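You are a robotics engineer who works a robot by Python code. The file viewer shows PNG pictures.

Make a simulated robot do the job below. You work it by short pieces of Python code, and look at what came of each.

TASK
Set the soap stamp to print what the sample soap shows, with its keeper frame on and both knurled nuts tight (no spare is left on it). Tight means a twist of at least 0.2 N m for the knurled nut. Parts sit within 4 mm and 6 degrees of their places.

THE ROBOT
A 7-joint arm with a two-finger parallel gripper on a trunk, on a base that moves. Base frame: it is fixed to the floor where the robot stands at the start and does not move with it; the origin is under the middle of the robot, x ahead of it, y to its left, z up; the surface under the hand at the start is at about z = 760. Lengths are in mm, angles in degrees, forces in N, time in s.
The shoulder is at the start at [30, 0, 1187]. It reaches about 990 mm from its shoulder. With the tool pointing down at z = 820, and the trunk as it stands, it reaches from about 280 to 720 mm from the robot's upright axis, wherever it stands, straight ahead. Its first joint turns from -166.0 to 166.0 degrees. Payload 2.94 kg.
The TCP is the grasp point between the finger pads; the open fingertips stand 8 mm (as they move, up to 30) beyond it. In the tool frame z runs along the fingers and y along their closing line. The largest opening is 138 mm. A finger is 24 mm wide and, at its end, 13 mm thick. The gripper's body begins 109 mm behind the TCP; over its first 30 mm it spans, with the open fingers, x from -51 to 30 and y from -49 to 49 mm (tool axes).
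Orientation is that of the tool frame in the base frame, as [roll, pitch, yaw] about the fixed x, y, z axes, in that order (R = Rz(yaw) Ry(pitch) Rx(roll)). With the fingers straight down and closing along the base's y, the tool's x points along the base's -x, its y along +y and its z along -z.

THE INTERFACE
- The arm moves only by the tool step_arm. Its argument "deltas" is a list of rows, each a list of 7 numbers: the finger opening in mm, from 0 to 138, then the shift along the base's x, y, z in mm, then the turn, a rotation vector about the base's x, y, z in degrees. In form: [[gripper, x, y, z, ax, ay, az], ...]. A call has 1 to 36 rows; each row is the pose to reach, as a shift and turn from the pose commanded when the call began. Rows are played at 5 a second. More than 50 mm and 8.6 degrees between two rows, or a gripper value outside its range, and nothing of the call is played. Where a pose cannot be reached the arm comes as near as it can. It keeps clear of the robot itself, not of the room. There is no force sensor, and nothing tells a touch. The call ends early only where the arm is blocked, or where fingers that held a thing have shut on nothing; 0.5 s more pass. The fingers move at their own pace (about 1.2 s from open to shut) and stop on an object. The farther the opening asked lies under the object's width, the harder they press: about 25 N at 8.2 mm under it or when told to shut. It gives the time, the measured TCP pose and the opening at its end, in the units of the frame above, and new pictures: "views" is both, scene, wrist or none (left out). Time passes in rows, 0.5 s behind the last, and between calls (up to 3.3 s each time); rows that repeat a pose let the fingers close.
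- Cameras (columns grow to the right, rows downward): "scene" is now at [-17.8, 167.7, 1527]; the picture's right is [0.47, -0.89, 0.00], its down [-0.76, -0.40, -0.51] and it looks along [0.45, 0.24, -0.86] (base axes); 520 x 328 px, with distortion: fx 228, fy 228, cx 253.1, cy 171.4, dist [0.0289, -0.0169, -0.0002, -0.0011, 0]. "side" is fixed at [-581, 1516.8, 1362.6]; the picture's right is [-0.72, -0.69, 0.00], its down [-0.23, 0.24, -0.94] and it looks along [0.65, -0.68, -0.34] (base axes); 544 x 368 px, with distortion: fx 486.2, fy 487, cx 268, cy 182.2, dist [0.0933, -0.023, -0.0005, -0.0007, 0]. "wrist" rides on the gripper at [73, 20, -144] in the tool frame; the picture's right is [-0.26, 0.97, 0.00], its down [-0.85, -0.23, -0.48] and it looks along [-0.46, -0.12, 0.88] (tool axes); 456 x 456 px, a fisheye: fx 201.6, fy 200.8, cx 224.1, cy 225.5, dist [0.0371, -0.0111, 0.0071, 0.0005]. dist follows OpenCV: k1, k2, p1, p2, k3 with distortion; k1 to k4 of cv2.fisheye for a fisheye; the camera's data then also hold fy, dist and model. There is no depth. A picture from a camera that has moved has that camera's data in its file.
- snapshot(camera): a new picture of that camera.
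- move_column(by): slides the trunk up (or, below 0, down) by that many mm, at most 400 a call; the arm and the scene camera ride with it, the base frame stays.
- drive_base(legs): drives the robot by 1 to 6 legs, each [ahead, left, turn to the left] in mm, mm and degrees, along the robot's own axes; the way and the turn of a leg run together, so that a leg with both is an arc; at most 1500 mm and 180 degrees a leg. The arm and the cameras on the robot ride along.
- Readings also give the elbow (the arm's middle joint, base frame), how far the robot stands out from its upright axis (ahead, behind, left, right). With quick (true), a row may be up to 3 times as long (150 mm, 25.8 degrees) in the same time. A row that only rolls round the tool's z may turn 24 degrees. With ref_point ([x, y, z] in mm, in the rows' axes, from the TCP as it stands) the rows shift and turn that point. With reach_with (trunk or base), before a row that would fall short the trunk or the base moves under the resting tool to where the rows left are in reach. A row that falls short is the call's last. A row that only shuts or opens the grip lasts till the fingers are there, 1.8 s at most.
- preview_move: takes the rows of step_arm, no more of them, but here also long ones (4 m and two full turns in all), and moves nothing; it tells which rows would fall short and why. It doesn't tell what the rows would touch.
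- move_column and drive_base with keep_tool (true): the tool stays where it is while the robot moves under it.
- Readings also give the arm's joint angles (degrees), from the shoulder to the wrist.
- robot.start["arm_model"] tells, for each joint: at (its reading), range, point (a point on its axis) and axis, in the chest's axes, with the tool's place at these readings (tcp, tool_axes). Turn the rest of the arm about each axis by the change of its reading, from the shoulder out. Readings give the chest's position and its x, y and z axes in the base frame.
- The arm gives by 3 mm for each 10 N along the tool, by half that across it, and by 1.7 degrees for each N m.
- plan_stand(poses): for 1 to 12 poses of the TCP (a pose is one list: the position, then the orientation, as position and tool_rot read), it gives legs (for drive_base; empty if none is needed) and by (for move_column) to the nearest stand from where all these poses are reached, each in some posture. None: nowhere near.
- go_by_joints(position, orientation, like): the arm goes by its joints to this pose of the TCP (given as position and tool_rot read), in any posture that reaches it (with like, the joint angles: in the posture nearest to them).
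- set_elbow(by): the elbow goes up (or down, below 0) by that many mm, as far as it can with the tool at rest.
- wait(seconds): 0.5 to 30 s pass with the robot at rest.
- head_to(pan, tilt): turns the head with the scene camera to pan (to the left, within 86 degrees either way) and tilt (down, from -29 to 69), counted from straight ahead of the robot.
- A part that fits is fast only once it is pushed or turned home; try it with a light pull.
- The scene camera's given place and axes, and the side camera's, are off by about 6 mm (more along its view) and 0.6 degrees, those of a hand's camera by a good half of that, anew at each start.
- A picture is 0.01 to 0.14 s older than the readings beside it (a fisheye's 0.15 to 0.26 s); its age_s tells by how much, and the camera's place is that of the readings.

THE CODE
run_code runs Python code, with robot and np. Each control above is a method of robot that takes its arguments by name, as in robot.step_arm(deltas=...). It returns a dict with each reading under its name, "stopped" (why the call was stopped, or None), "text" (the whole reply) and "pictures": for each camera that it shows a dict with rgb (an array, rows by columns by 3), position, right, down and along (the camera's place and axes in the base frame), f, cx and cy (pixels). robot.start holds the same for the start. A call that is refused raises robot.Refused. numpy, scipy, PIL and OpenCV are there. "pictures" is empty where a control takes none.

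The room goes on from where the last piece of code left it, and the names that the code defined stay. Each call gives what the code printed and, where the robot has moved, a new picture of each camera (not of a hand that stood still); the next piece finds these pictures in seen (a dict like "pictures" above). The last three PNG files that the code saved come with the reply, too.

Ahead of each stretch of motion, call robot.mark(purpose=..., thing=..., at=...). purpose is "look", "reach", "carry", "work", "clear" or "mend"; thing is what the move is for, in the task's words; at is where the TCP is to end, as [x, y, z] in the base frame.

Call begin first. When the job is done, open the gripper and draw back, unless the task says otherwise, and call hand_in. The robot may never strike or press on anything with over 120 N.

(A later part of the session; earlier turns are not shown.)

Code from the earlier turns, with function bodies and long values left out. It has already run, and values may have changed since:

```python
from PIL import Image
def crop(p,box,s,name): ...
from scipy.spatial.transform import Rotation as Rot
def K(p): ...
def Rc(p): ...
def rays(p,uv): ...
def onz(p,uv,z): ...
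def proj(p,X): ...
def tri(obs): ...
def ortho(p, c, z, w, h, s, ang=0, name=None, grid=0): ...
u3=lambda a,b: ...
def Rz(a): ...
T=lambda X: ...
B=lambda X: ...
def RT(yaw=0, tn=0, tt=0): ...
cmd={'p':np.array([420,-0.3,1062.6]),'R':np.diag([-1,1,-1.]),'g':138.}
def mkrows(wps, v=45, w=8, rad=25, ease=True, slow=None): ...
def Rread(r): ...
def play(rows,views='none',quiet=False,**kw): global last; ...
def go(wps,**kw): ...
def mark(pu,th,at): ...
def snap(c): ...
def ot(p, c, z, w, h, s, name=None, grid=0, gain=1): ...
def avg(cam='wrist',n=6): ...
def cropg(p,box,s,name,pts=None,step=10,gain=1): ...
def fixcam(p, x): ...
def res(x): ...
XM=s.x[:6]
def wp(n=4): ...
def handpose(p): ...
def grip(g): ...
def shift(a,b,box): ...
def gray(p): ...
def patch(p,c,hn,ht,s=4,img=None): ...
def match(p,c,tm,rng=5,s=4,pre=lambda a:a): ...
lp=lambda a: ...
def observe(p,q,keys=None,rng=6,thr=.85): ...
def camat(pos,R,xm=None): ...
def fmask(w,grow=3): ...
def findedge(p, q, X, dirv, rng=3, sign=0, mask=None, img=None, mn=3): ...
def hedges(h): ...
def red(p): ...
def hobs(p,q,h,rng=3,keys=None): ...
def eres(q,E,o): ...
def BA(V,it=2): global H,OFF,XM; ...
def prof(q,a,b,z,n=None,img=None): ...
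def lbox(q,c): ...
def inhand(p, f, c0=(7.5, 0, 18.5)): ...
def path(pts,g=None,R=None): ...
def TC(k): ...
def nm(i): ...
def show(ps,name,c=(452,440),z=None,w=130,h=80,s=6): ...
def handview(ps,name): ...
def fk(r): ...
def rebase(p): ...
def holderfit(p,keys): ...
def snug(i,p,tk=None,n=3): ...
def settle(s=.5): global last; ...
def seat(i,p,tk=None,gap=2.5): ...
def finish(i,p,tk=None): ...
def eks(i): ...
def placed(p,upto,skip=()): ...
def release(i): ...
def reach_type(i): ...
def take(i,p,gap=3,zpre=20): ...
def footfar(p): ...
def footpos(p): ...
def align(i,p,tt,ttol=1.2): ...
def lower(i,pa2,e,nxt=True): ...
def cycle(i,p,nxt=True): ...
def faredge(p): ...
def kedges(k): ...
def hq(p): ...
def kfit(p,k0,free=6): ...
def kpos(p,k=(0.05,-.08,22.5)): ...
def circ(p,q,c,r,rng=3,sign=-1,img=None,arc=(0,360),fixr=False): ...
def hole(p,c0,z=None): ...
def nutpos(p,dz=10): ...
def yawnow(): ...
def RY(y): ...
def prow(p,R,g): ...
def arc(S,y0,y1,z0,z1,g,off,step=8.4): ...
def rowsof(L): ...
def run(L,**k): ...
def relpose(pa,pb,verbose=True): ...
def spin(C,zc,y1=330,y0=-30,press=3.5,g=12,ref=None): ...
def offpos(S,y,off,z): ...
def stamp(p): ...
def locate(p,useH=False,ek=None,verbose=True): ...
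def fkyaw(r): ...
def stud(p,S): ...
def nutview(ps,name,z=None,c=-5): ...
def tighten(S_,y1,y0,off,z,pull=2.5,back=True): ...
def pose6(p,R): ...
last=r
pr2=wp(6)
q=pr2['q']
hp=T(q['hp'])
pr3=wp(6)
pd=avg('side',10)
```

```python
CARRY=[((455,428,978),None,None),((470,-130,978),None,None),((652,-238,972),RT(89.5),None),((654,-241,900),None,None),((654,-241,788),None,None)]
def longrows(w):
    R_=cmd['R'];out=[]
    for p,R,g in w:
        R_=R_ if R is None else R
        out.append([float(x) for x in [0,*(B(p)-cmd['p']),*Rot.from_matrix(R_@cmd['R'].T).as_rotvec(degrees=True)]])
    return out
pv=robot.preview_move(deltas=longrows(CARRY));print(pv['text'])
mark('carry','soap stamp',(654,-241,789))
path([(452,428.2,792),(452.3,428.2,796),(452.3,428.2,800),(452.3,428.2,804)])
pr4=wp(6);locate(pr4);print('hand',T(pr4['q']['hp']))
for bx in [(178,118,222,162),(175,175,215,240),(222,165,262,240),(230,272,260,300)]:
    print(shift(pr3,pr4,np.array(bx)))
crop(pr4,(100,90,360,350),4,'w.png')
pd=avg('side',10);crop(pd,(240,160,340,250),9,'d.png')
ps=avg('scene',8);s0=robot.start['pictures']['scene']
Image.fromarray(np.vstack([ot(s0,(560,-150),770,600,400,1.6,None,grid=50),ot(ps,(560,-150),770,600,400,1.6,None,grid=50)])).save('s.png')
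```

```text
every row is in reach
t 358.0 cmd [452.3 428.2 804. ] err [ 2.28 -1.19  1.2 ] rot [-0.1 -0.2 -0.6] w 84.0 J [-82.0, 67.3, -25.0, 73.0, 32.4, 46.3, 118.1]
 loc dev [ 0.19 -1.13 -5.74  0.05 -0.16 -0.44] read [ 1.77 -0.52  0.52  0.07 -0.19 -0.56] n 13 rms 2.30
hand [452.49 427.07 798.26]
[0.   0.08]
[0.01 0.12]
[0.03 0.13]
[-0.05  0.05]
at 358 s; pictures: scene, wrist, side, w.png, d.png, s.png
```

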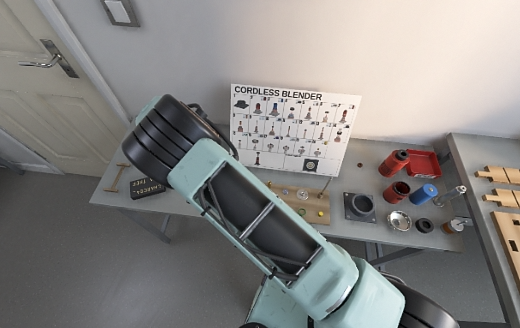

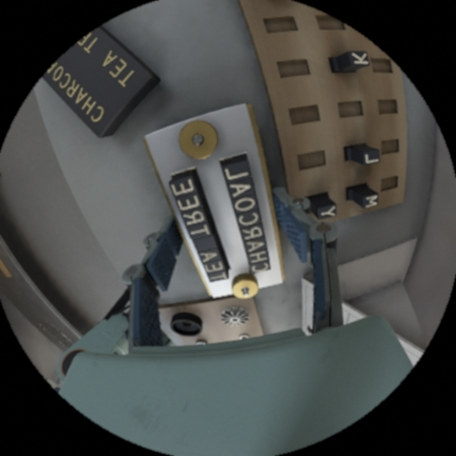

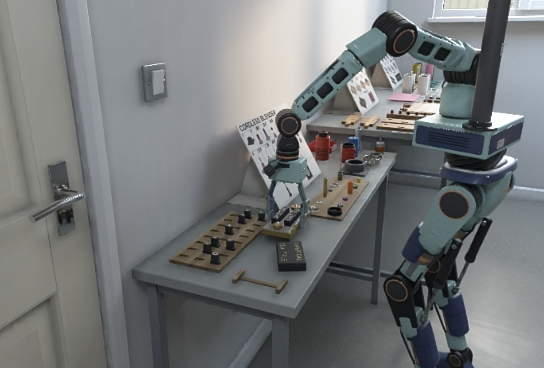

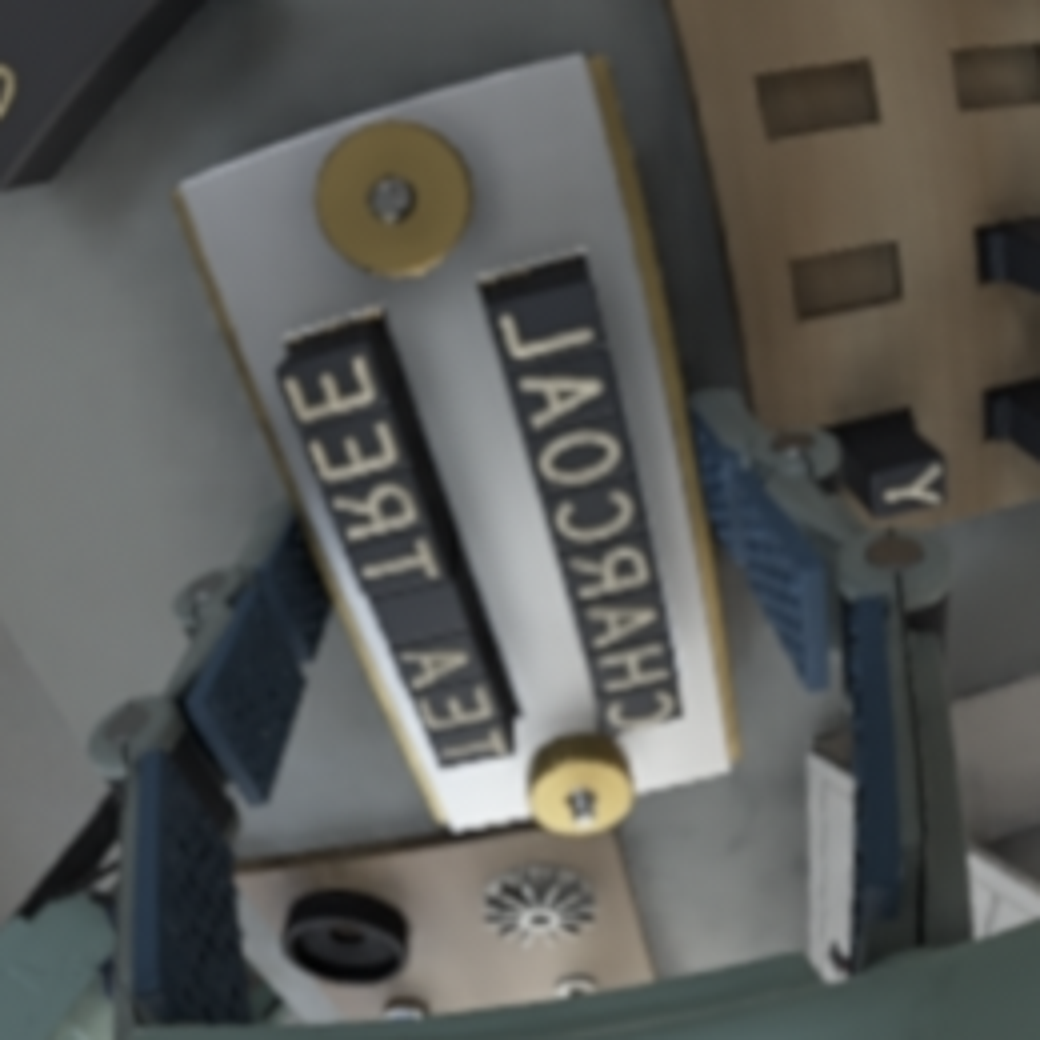

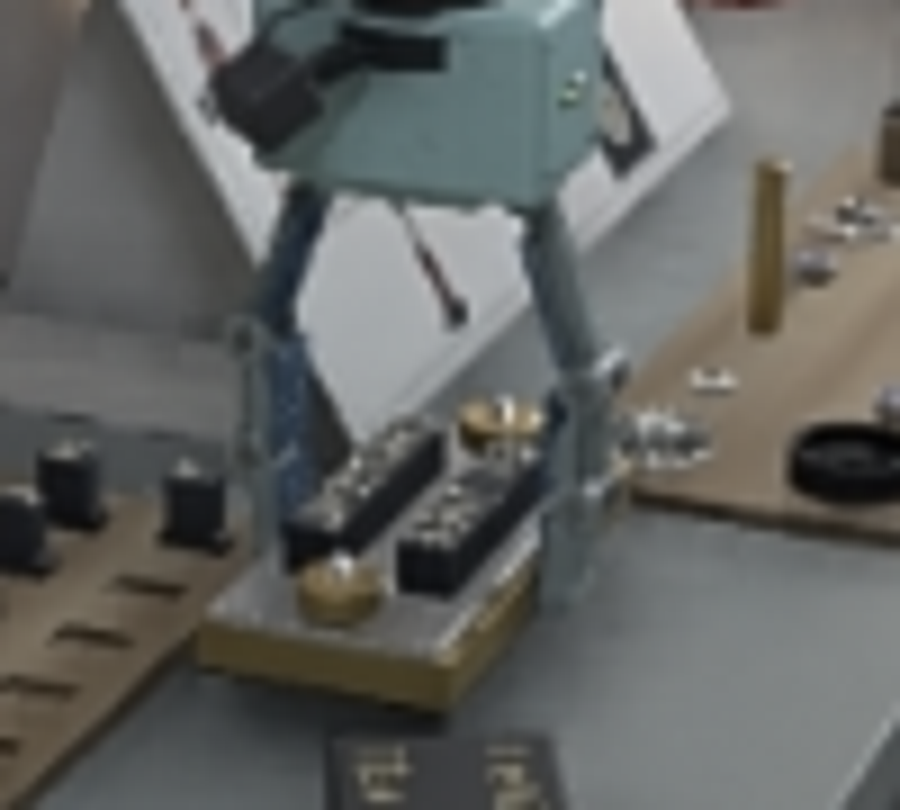

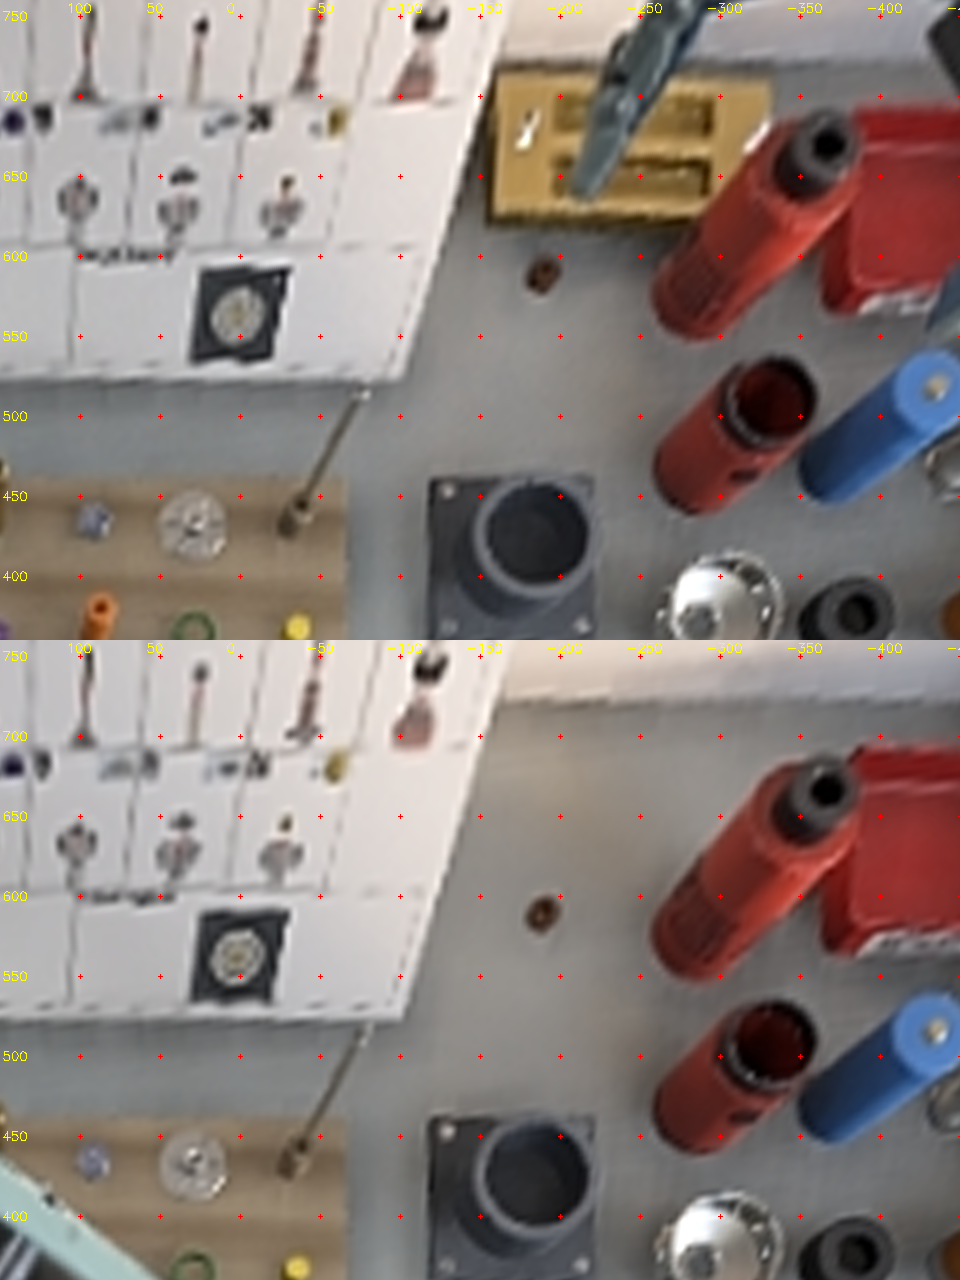

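```python
W_=[((454,426,875),None,None),((465,270,978),None,None),((490,-215,978),None,None),((648,-234,972),RT(90),None),((648,-234,925),None,None)]
rows=mkrows(W_,v=[25,38,42,30,20],rad=60);print(len(rows))
play(rows)
ph=wp(6)
for bx in [(178,118,222,162),(175,175,215,240),(222,165,262,240),(230,272,260,300)]:
    print(shift(pr3,ph,np.array(bx)))
crop(ph,(0,0,456,456),2.2,'w.png')
qh=fixcam(ph,XM)
ot(qh,(650,-220),760,360,260,3,'a.png',grid=20)
pd=avg('side',10);crop(pd,(230,60,380,190),6,'d.png')
```

```text
29
t 364.9 cmd [ 648. -234.  925.] err [-0.28 -2.4   2.4 ] rot [-0.2  0.2 -0.2] w 84.0 J [-15.2, 61.2, -30.4, 63.3, 29.7, 62.6, 54.9]
[ 2.23 -1.82]
[0.28 0.21]
[0.15 0.28]
[-0.11 -0.04]
at 365 s; pictures: scene, wrist, side, w.png, a.png, d.png
```

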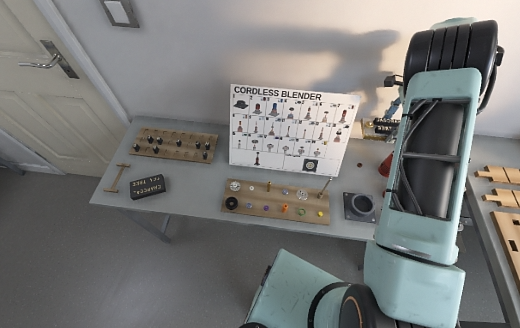

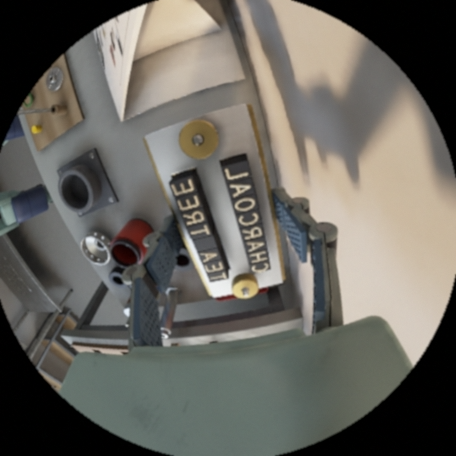

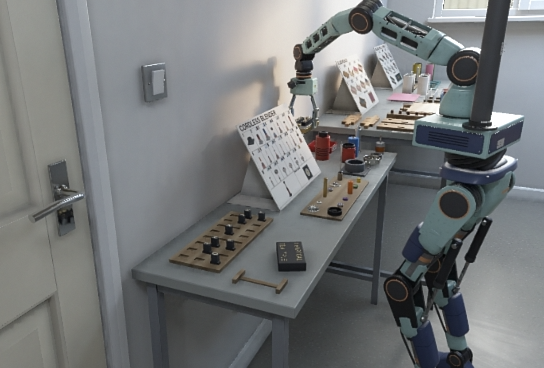

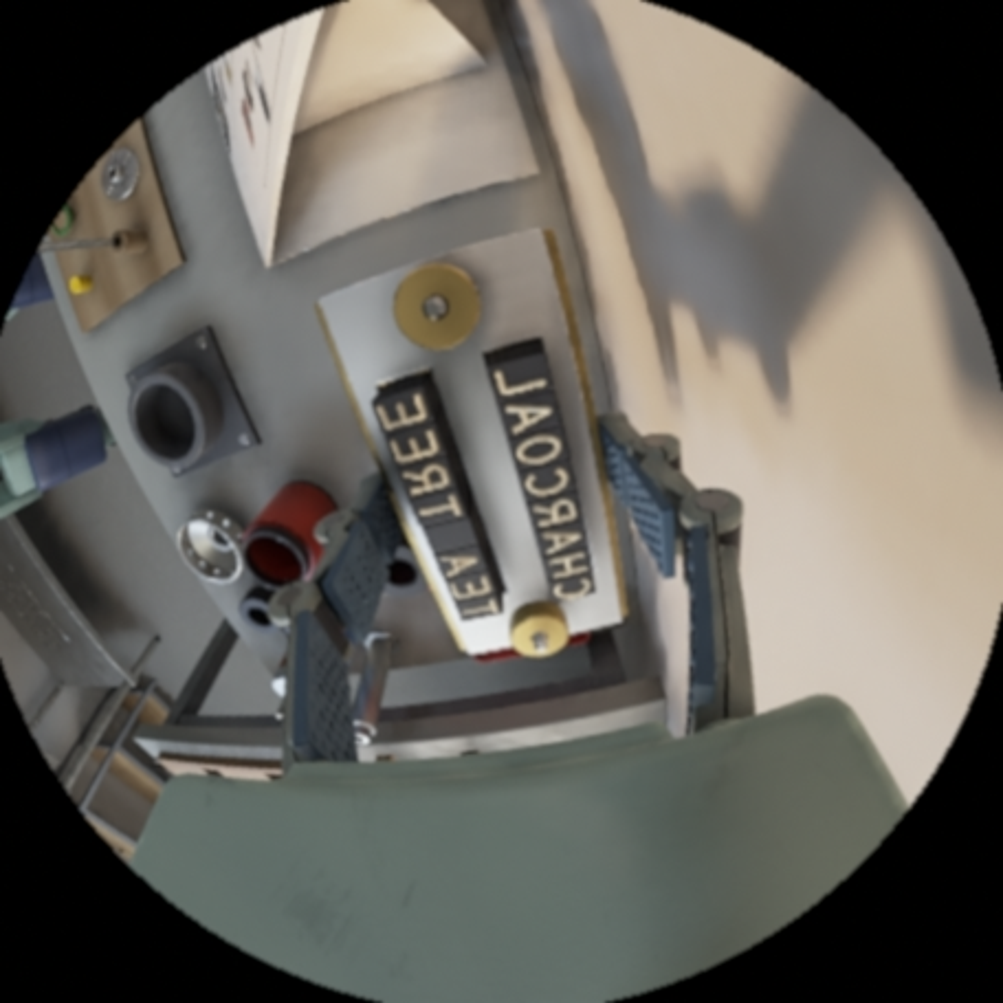

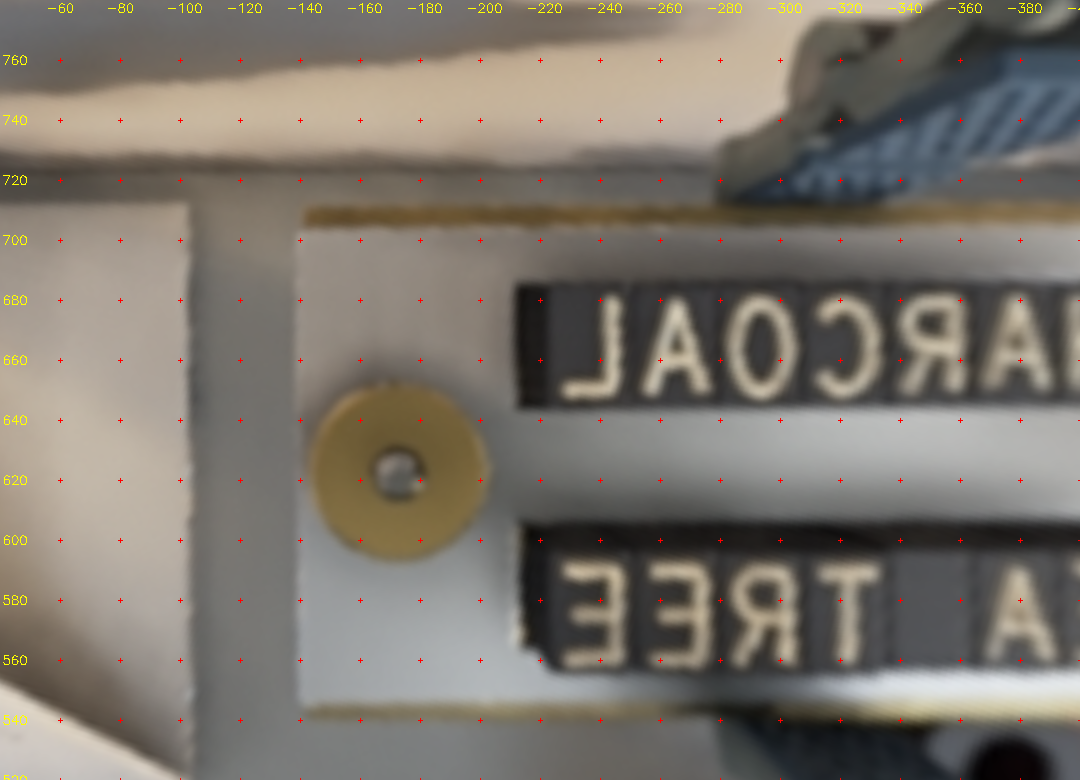

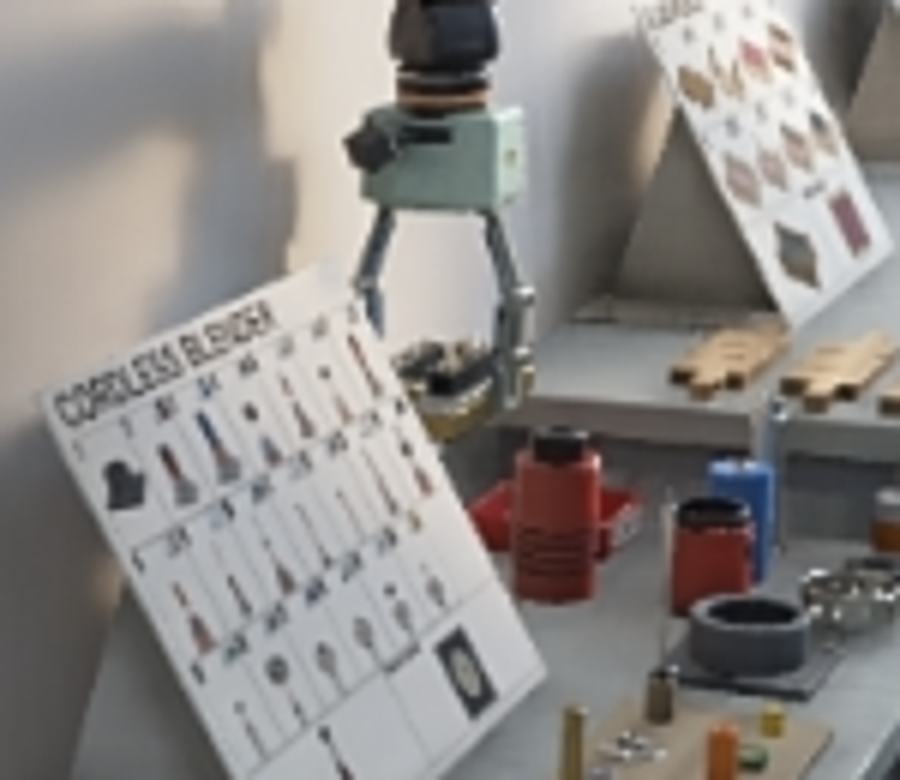

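```python
hp=T(last['position']);o=T(qh['position'])
for uv in [(742,508),(680,447),(271,605),(316,528)]:
    d=T(rays(qh,np.array([[uv[0]/2.2-.27,uv[1]/2.2-.27]]))[0]);X=o+(hp[1]+12-o[1])/d[1]*d;print('knuckle',X,X-hp)
for z in (870,878):
    d=T(rays(qh,np.array([[401/2.2-.27,571/2.2-.27]]))[0]);print('tube top',o+(z-o[2])/d[2]*d)
ot(qh,(600,-270),876,160,140,5,'a.png',grid=10,gain=1.6)
```

```text
knuckle [ 710.28 -224.4   984.19] [62.57 12.   56.79]
knuckle [ 708.78 -224.4   945.47] [61.07 12.   18.07]
knuckle [ 582.95 -224.4   981.58] [-64.77  12.    54.18]
knuckle [ 582.85 -224.4   940.32] [-64.86  12.    12.92]
tube top [ 573.31 -298.7   870.  ]
tube top [ 577.07 -293.16  878.  ]
at 365 s; pictures: a.png
```

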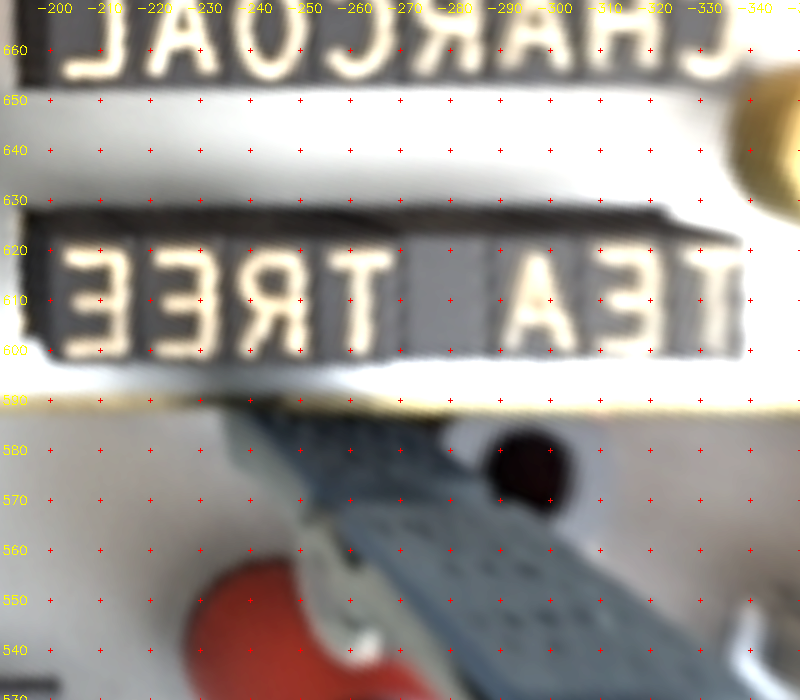

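```python
go([((654.5,-236,908),RT(89.6),None),((654.5,-236,802),None,None),((654.5,-236,787.3),None,None)],v=[20,24,5],rad=8)
pl=wp(6)
print(T(last['position']),T(fk(last)))
for bx in [(175,175,215,240),(222,165,262,240),(230,272,260,300)]:
    print(shift(ph,pl,np.array(bx)))
crop(pl,(0,0,456,456),2.2,'w.png')
```

```text
t 367.1 cmd [ 654.5 -236.   787.3] err [ 0.09 -1.13  2.6 ] rot [-0.1  0.2 -0.3] w 84.0 J [-13.0, 76.2, -28.0, 56.3, 33.9, 54.5, 55.1]
[ 654.59 -237.13  789.9 ] [ 653.32 -237.36  788.67]
[ 0.02 -0.06]
[-0.04  0.03]
[ 0.02 -0.01]
at 367 s; pictures: scene, wrist, side, w.png
```

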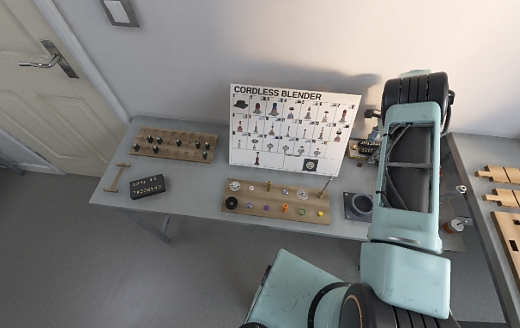

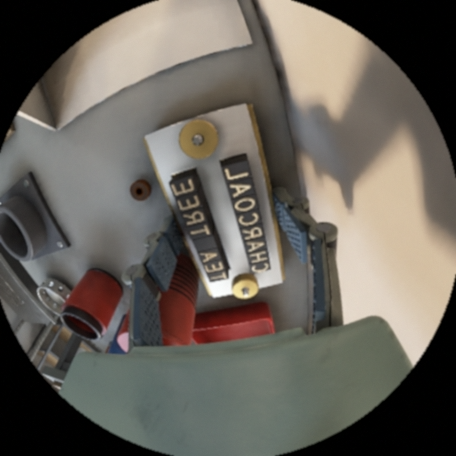

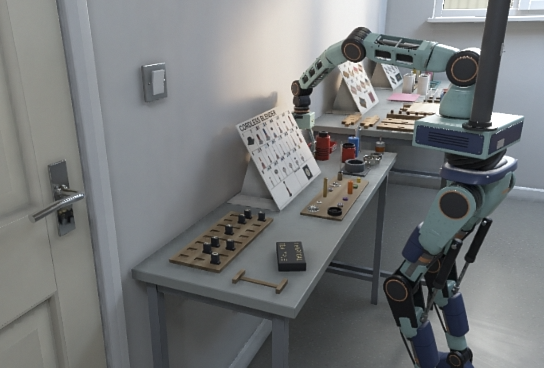

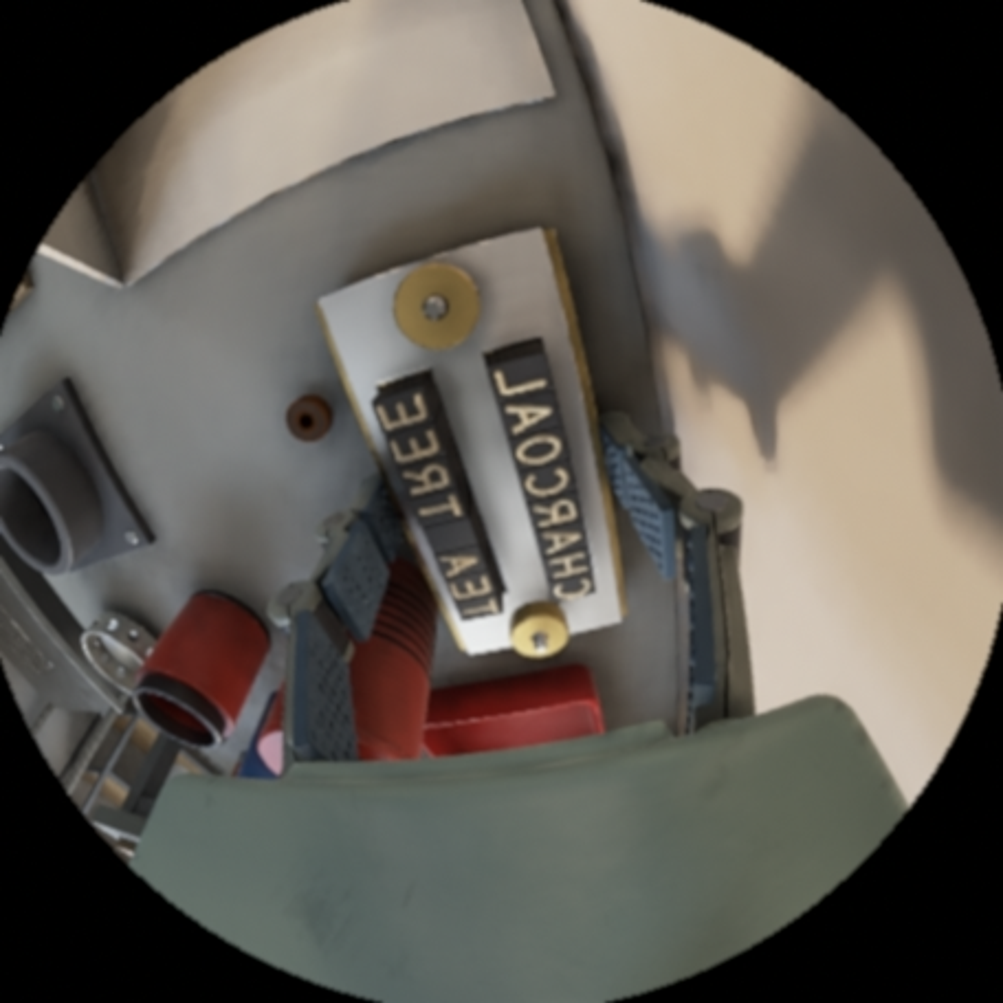

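```python
path([(654.5,-236,785.5)])
print(T(last['position']))
mark('clear','soap stamp',(560,-225,985))
grip(93)
go([((654.5,-236,935),None,93),((560,-225,985),None,100)],v=[35,42],rad=30)
pz=wp(8);crop(pz,(0,0,456,456),2.2,'w.png')
qz=fixcam(pz,XM)
a=ot(qz,(654,-237),797,220,130,4.5,None,gain=1.2);Image.fromarray(a[:,::-1]).save('a.png')
pd=avg('side',10);d0=robot.start['pictures']['side']
Image.fromarray(np.hstack([d0['rgb'][90:330,125:405],pd['rgb'][90:330,125:405]])).resize((1568,672),Image.BICUBIC).save('d.png')
```

```text
t 367.4 cmd [ 654.5 -236.   785.5] err [ 0.34 -1.33  4.3 ] rot [-0.1  0.1 -0.3] w 84.0 J [-12.9, 76.3, -28.0, 56.1, 33.9, 54.6, 55.1]
[ 654.84 -237.33  789.8 ]
t 368.9 cmd [ 654.5 -236.   785.5] err [ 0.12 -0.18  1.7 ] rot [-0.2  0.  -0.3] w 92.9 J [-12.8, 76.7, -27.9, 55.7, 33.9, 54.4, 55.2]
t 371.2 cmd [ 560. -225.  985.] err [-0.24  1.31  0.2 ] rot [ 0.2 -0.1 -0.2] w 100.0 J [-20.6, 44.2, -34.1, 87.8, 28.1, 56.7, 48.9]
at 371 s; pictures: scene, wrist, side, w.png, a.png, d.png
```

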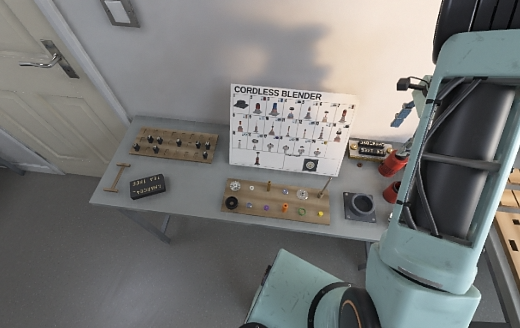

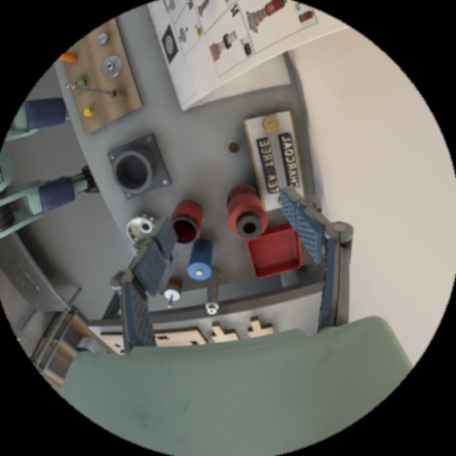

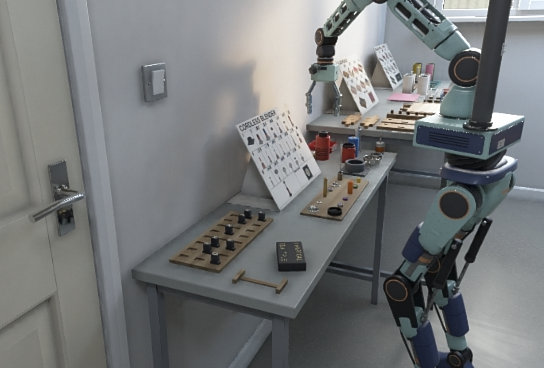

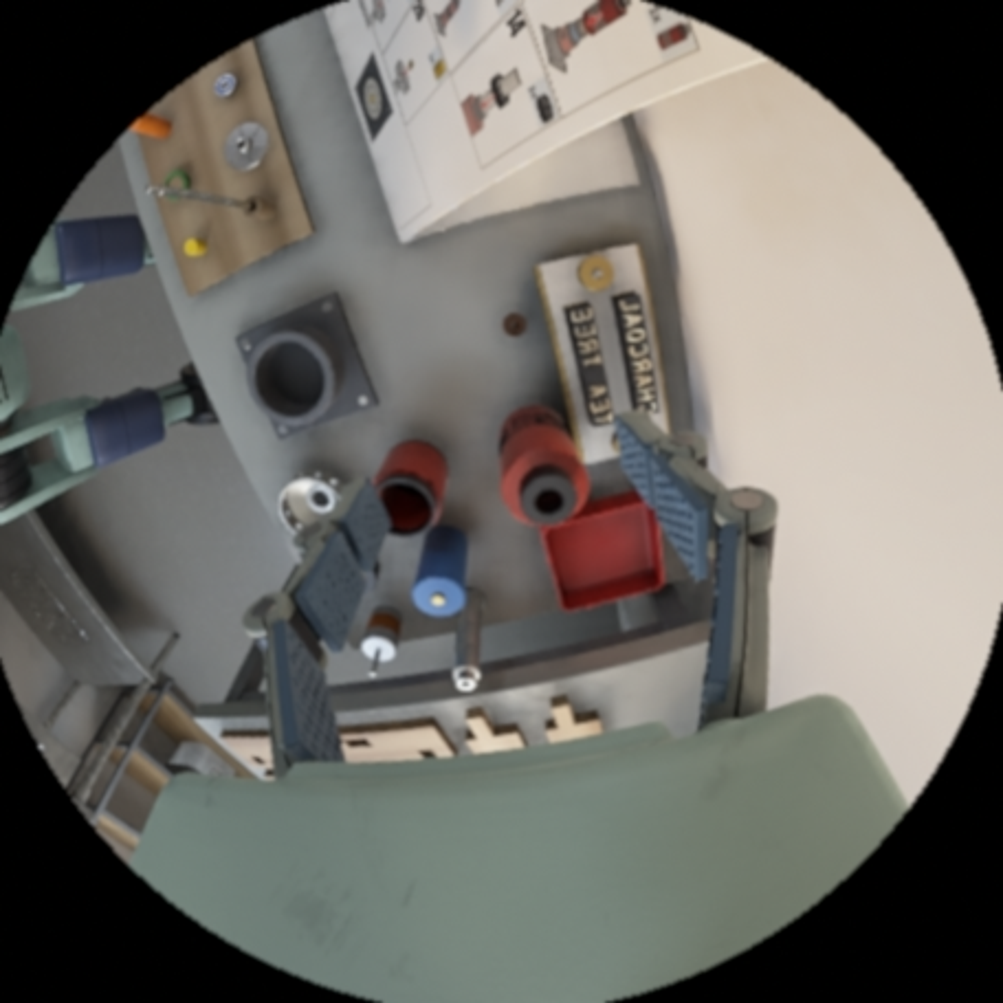

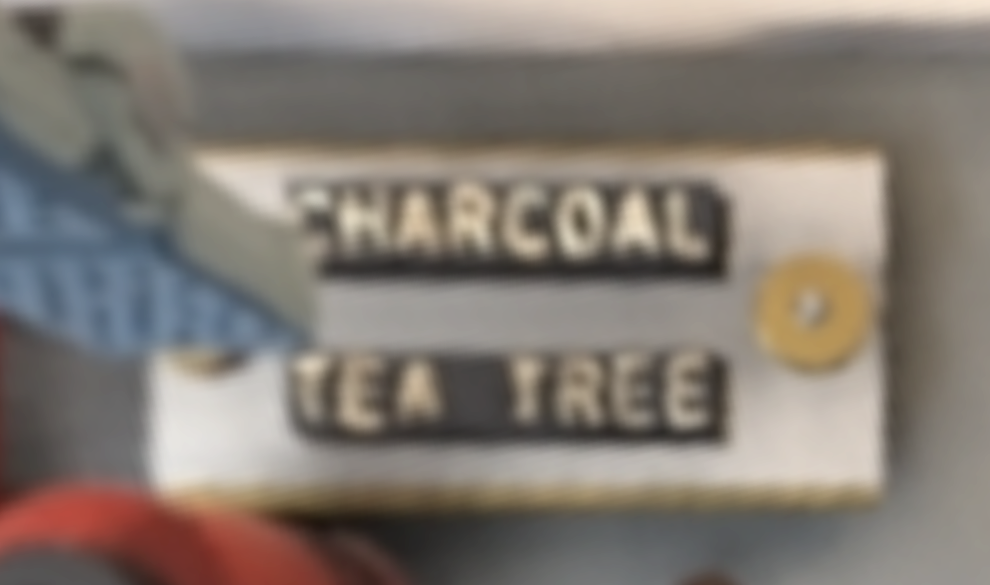

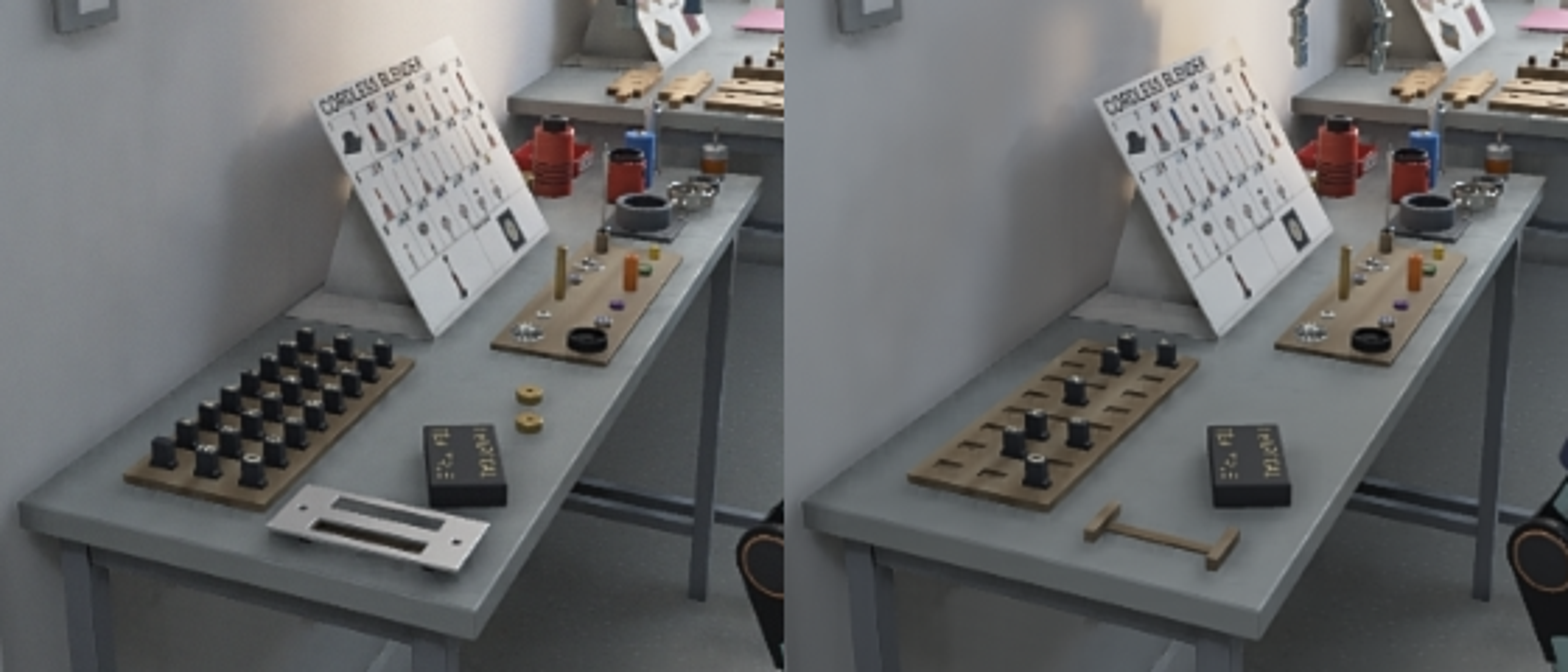

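```python
ps2=avg('scene',10)
Image.fromarray(np.vstack([ps['rgb'][70:235,215:425],ps2['rgb'][70:235,215:425]])).resize((840,1320),Image.BICUBIC).save('s.png')
for nm_,bx in dict(sign=(240,100,340,165),tray=(225,183,330,220),soap=(128,172,168,200),rack=(130,130,218,162)).items(): print(nm_,shift(ps,ps2,np.array(bx)))
for nm_,bx in dict(sign=(255,130,295,180),tube=(312,130,334,162),tray=(310,178,365,218),soap=(274,240,308,272)).items(): print('side',nm_,shift(d0,pd,np.array(bx)))
```

```text
sign [-0.3  -0.22]
tray [-0.08 -0.54]
soap [-0.17  0.16]
Traceback (most recent call last):
  File "code105", line 3, in <module>
    for nm_,bx in dict(sign=(240,100,340,165),tray=(225,183,330,220),soap=(128,172,168,200),rack=(130,130,218,162)).items(): print(nm_,shift(ps,ps2,np.array(bx)))
                                                                                                                                       ~~~~~^^^^^^^^^^^^^^^^^^^^^
  File "code13", line 5, in shift
    cc,M=cv2.findTransformECC(f(a)[box[1]:box[3],box[0]:box[2]],f(b),M,cv2.MOTION_TRANSLATION,(3,100,1e-5),None,1)
         ~~~~~~~~~~~~~~~~~~~~^^^^^^^^^^^^^^^^^^^^^^^^^^^^^^^^^^^^^^^^^^^^^^^^^^^^^^^^^^^^^^^^^^^^^^^^^^^^^^^^^^^^^
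cv2.error: OpenCV(4.12.0) /io/opencv/modules/video/src/ecc.cpp:589: error: (-7:Iterations do not converge) The algorithm stopped before its convergence. The correlation is going to be minimized. Images may be uncorrelated or non-overlapped in function 'findTransformECC'
at 371 s; pictures: s.png
```

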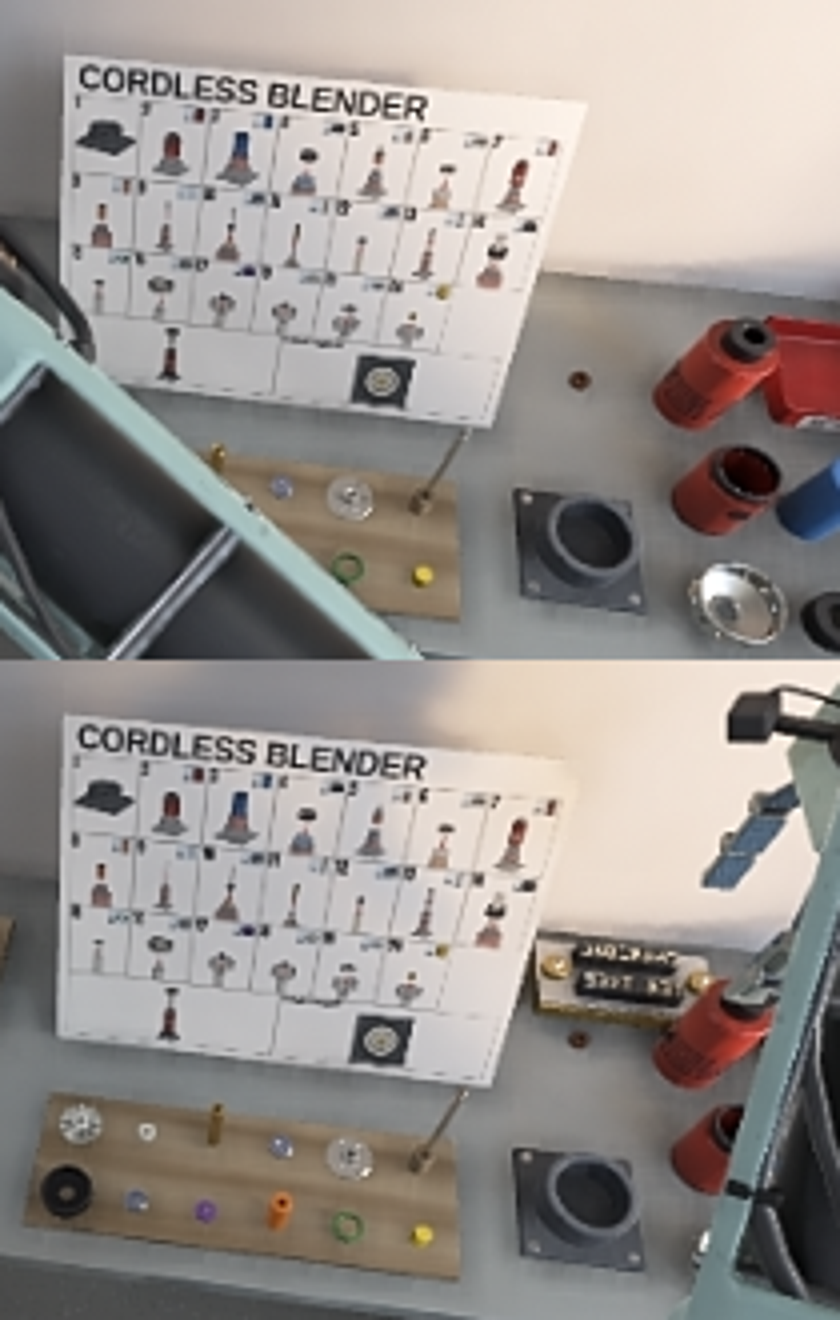

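Request:
hand_in()

```text
Handed in.
```

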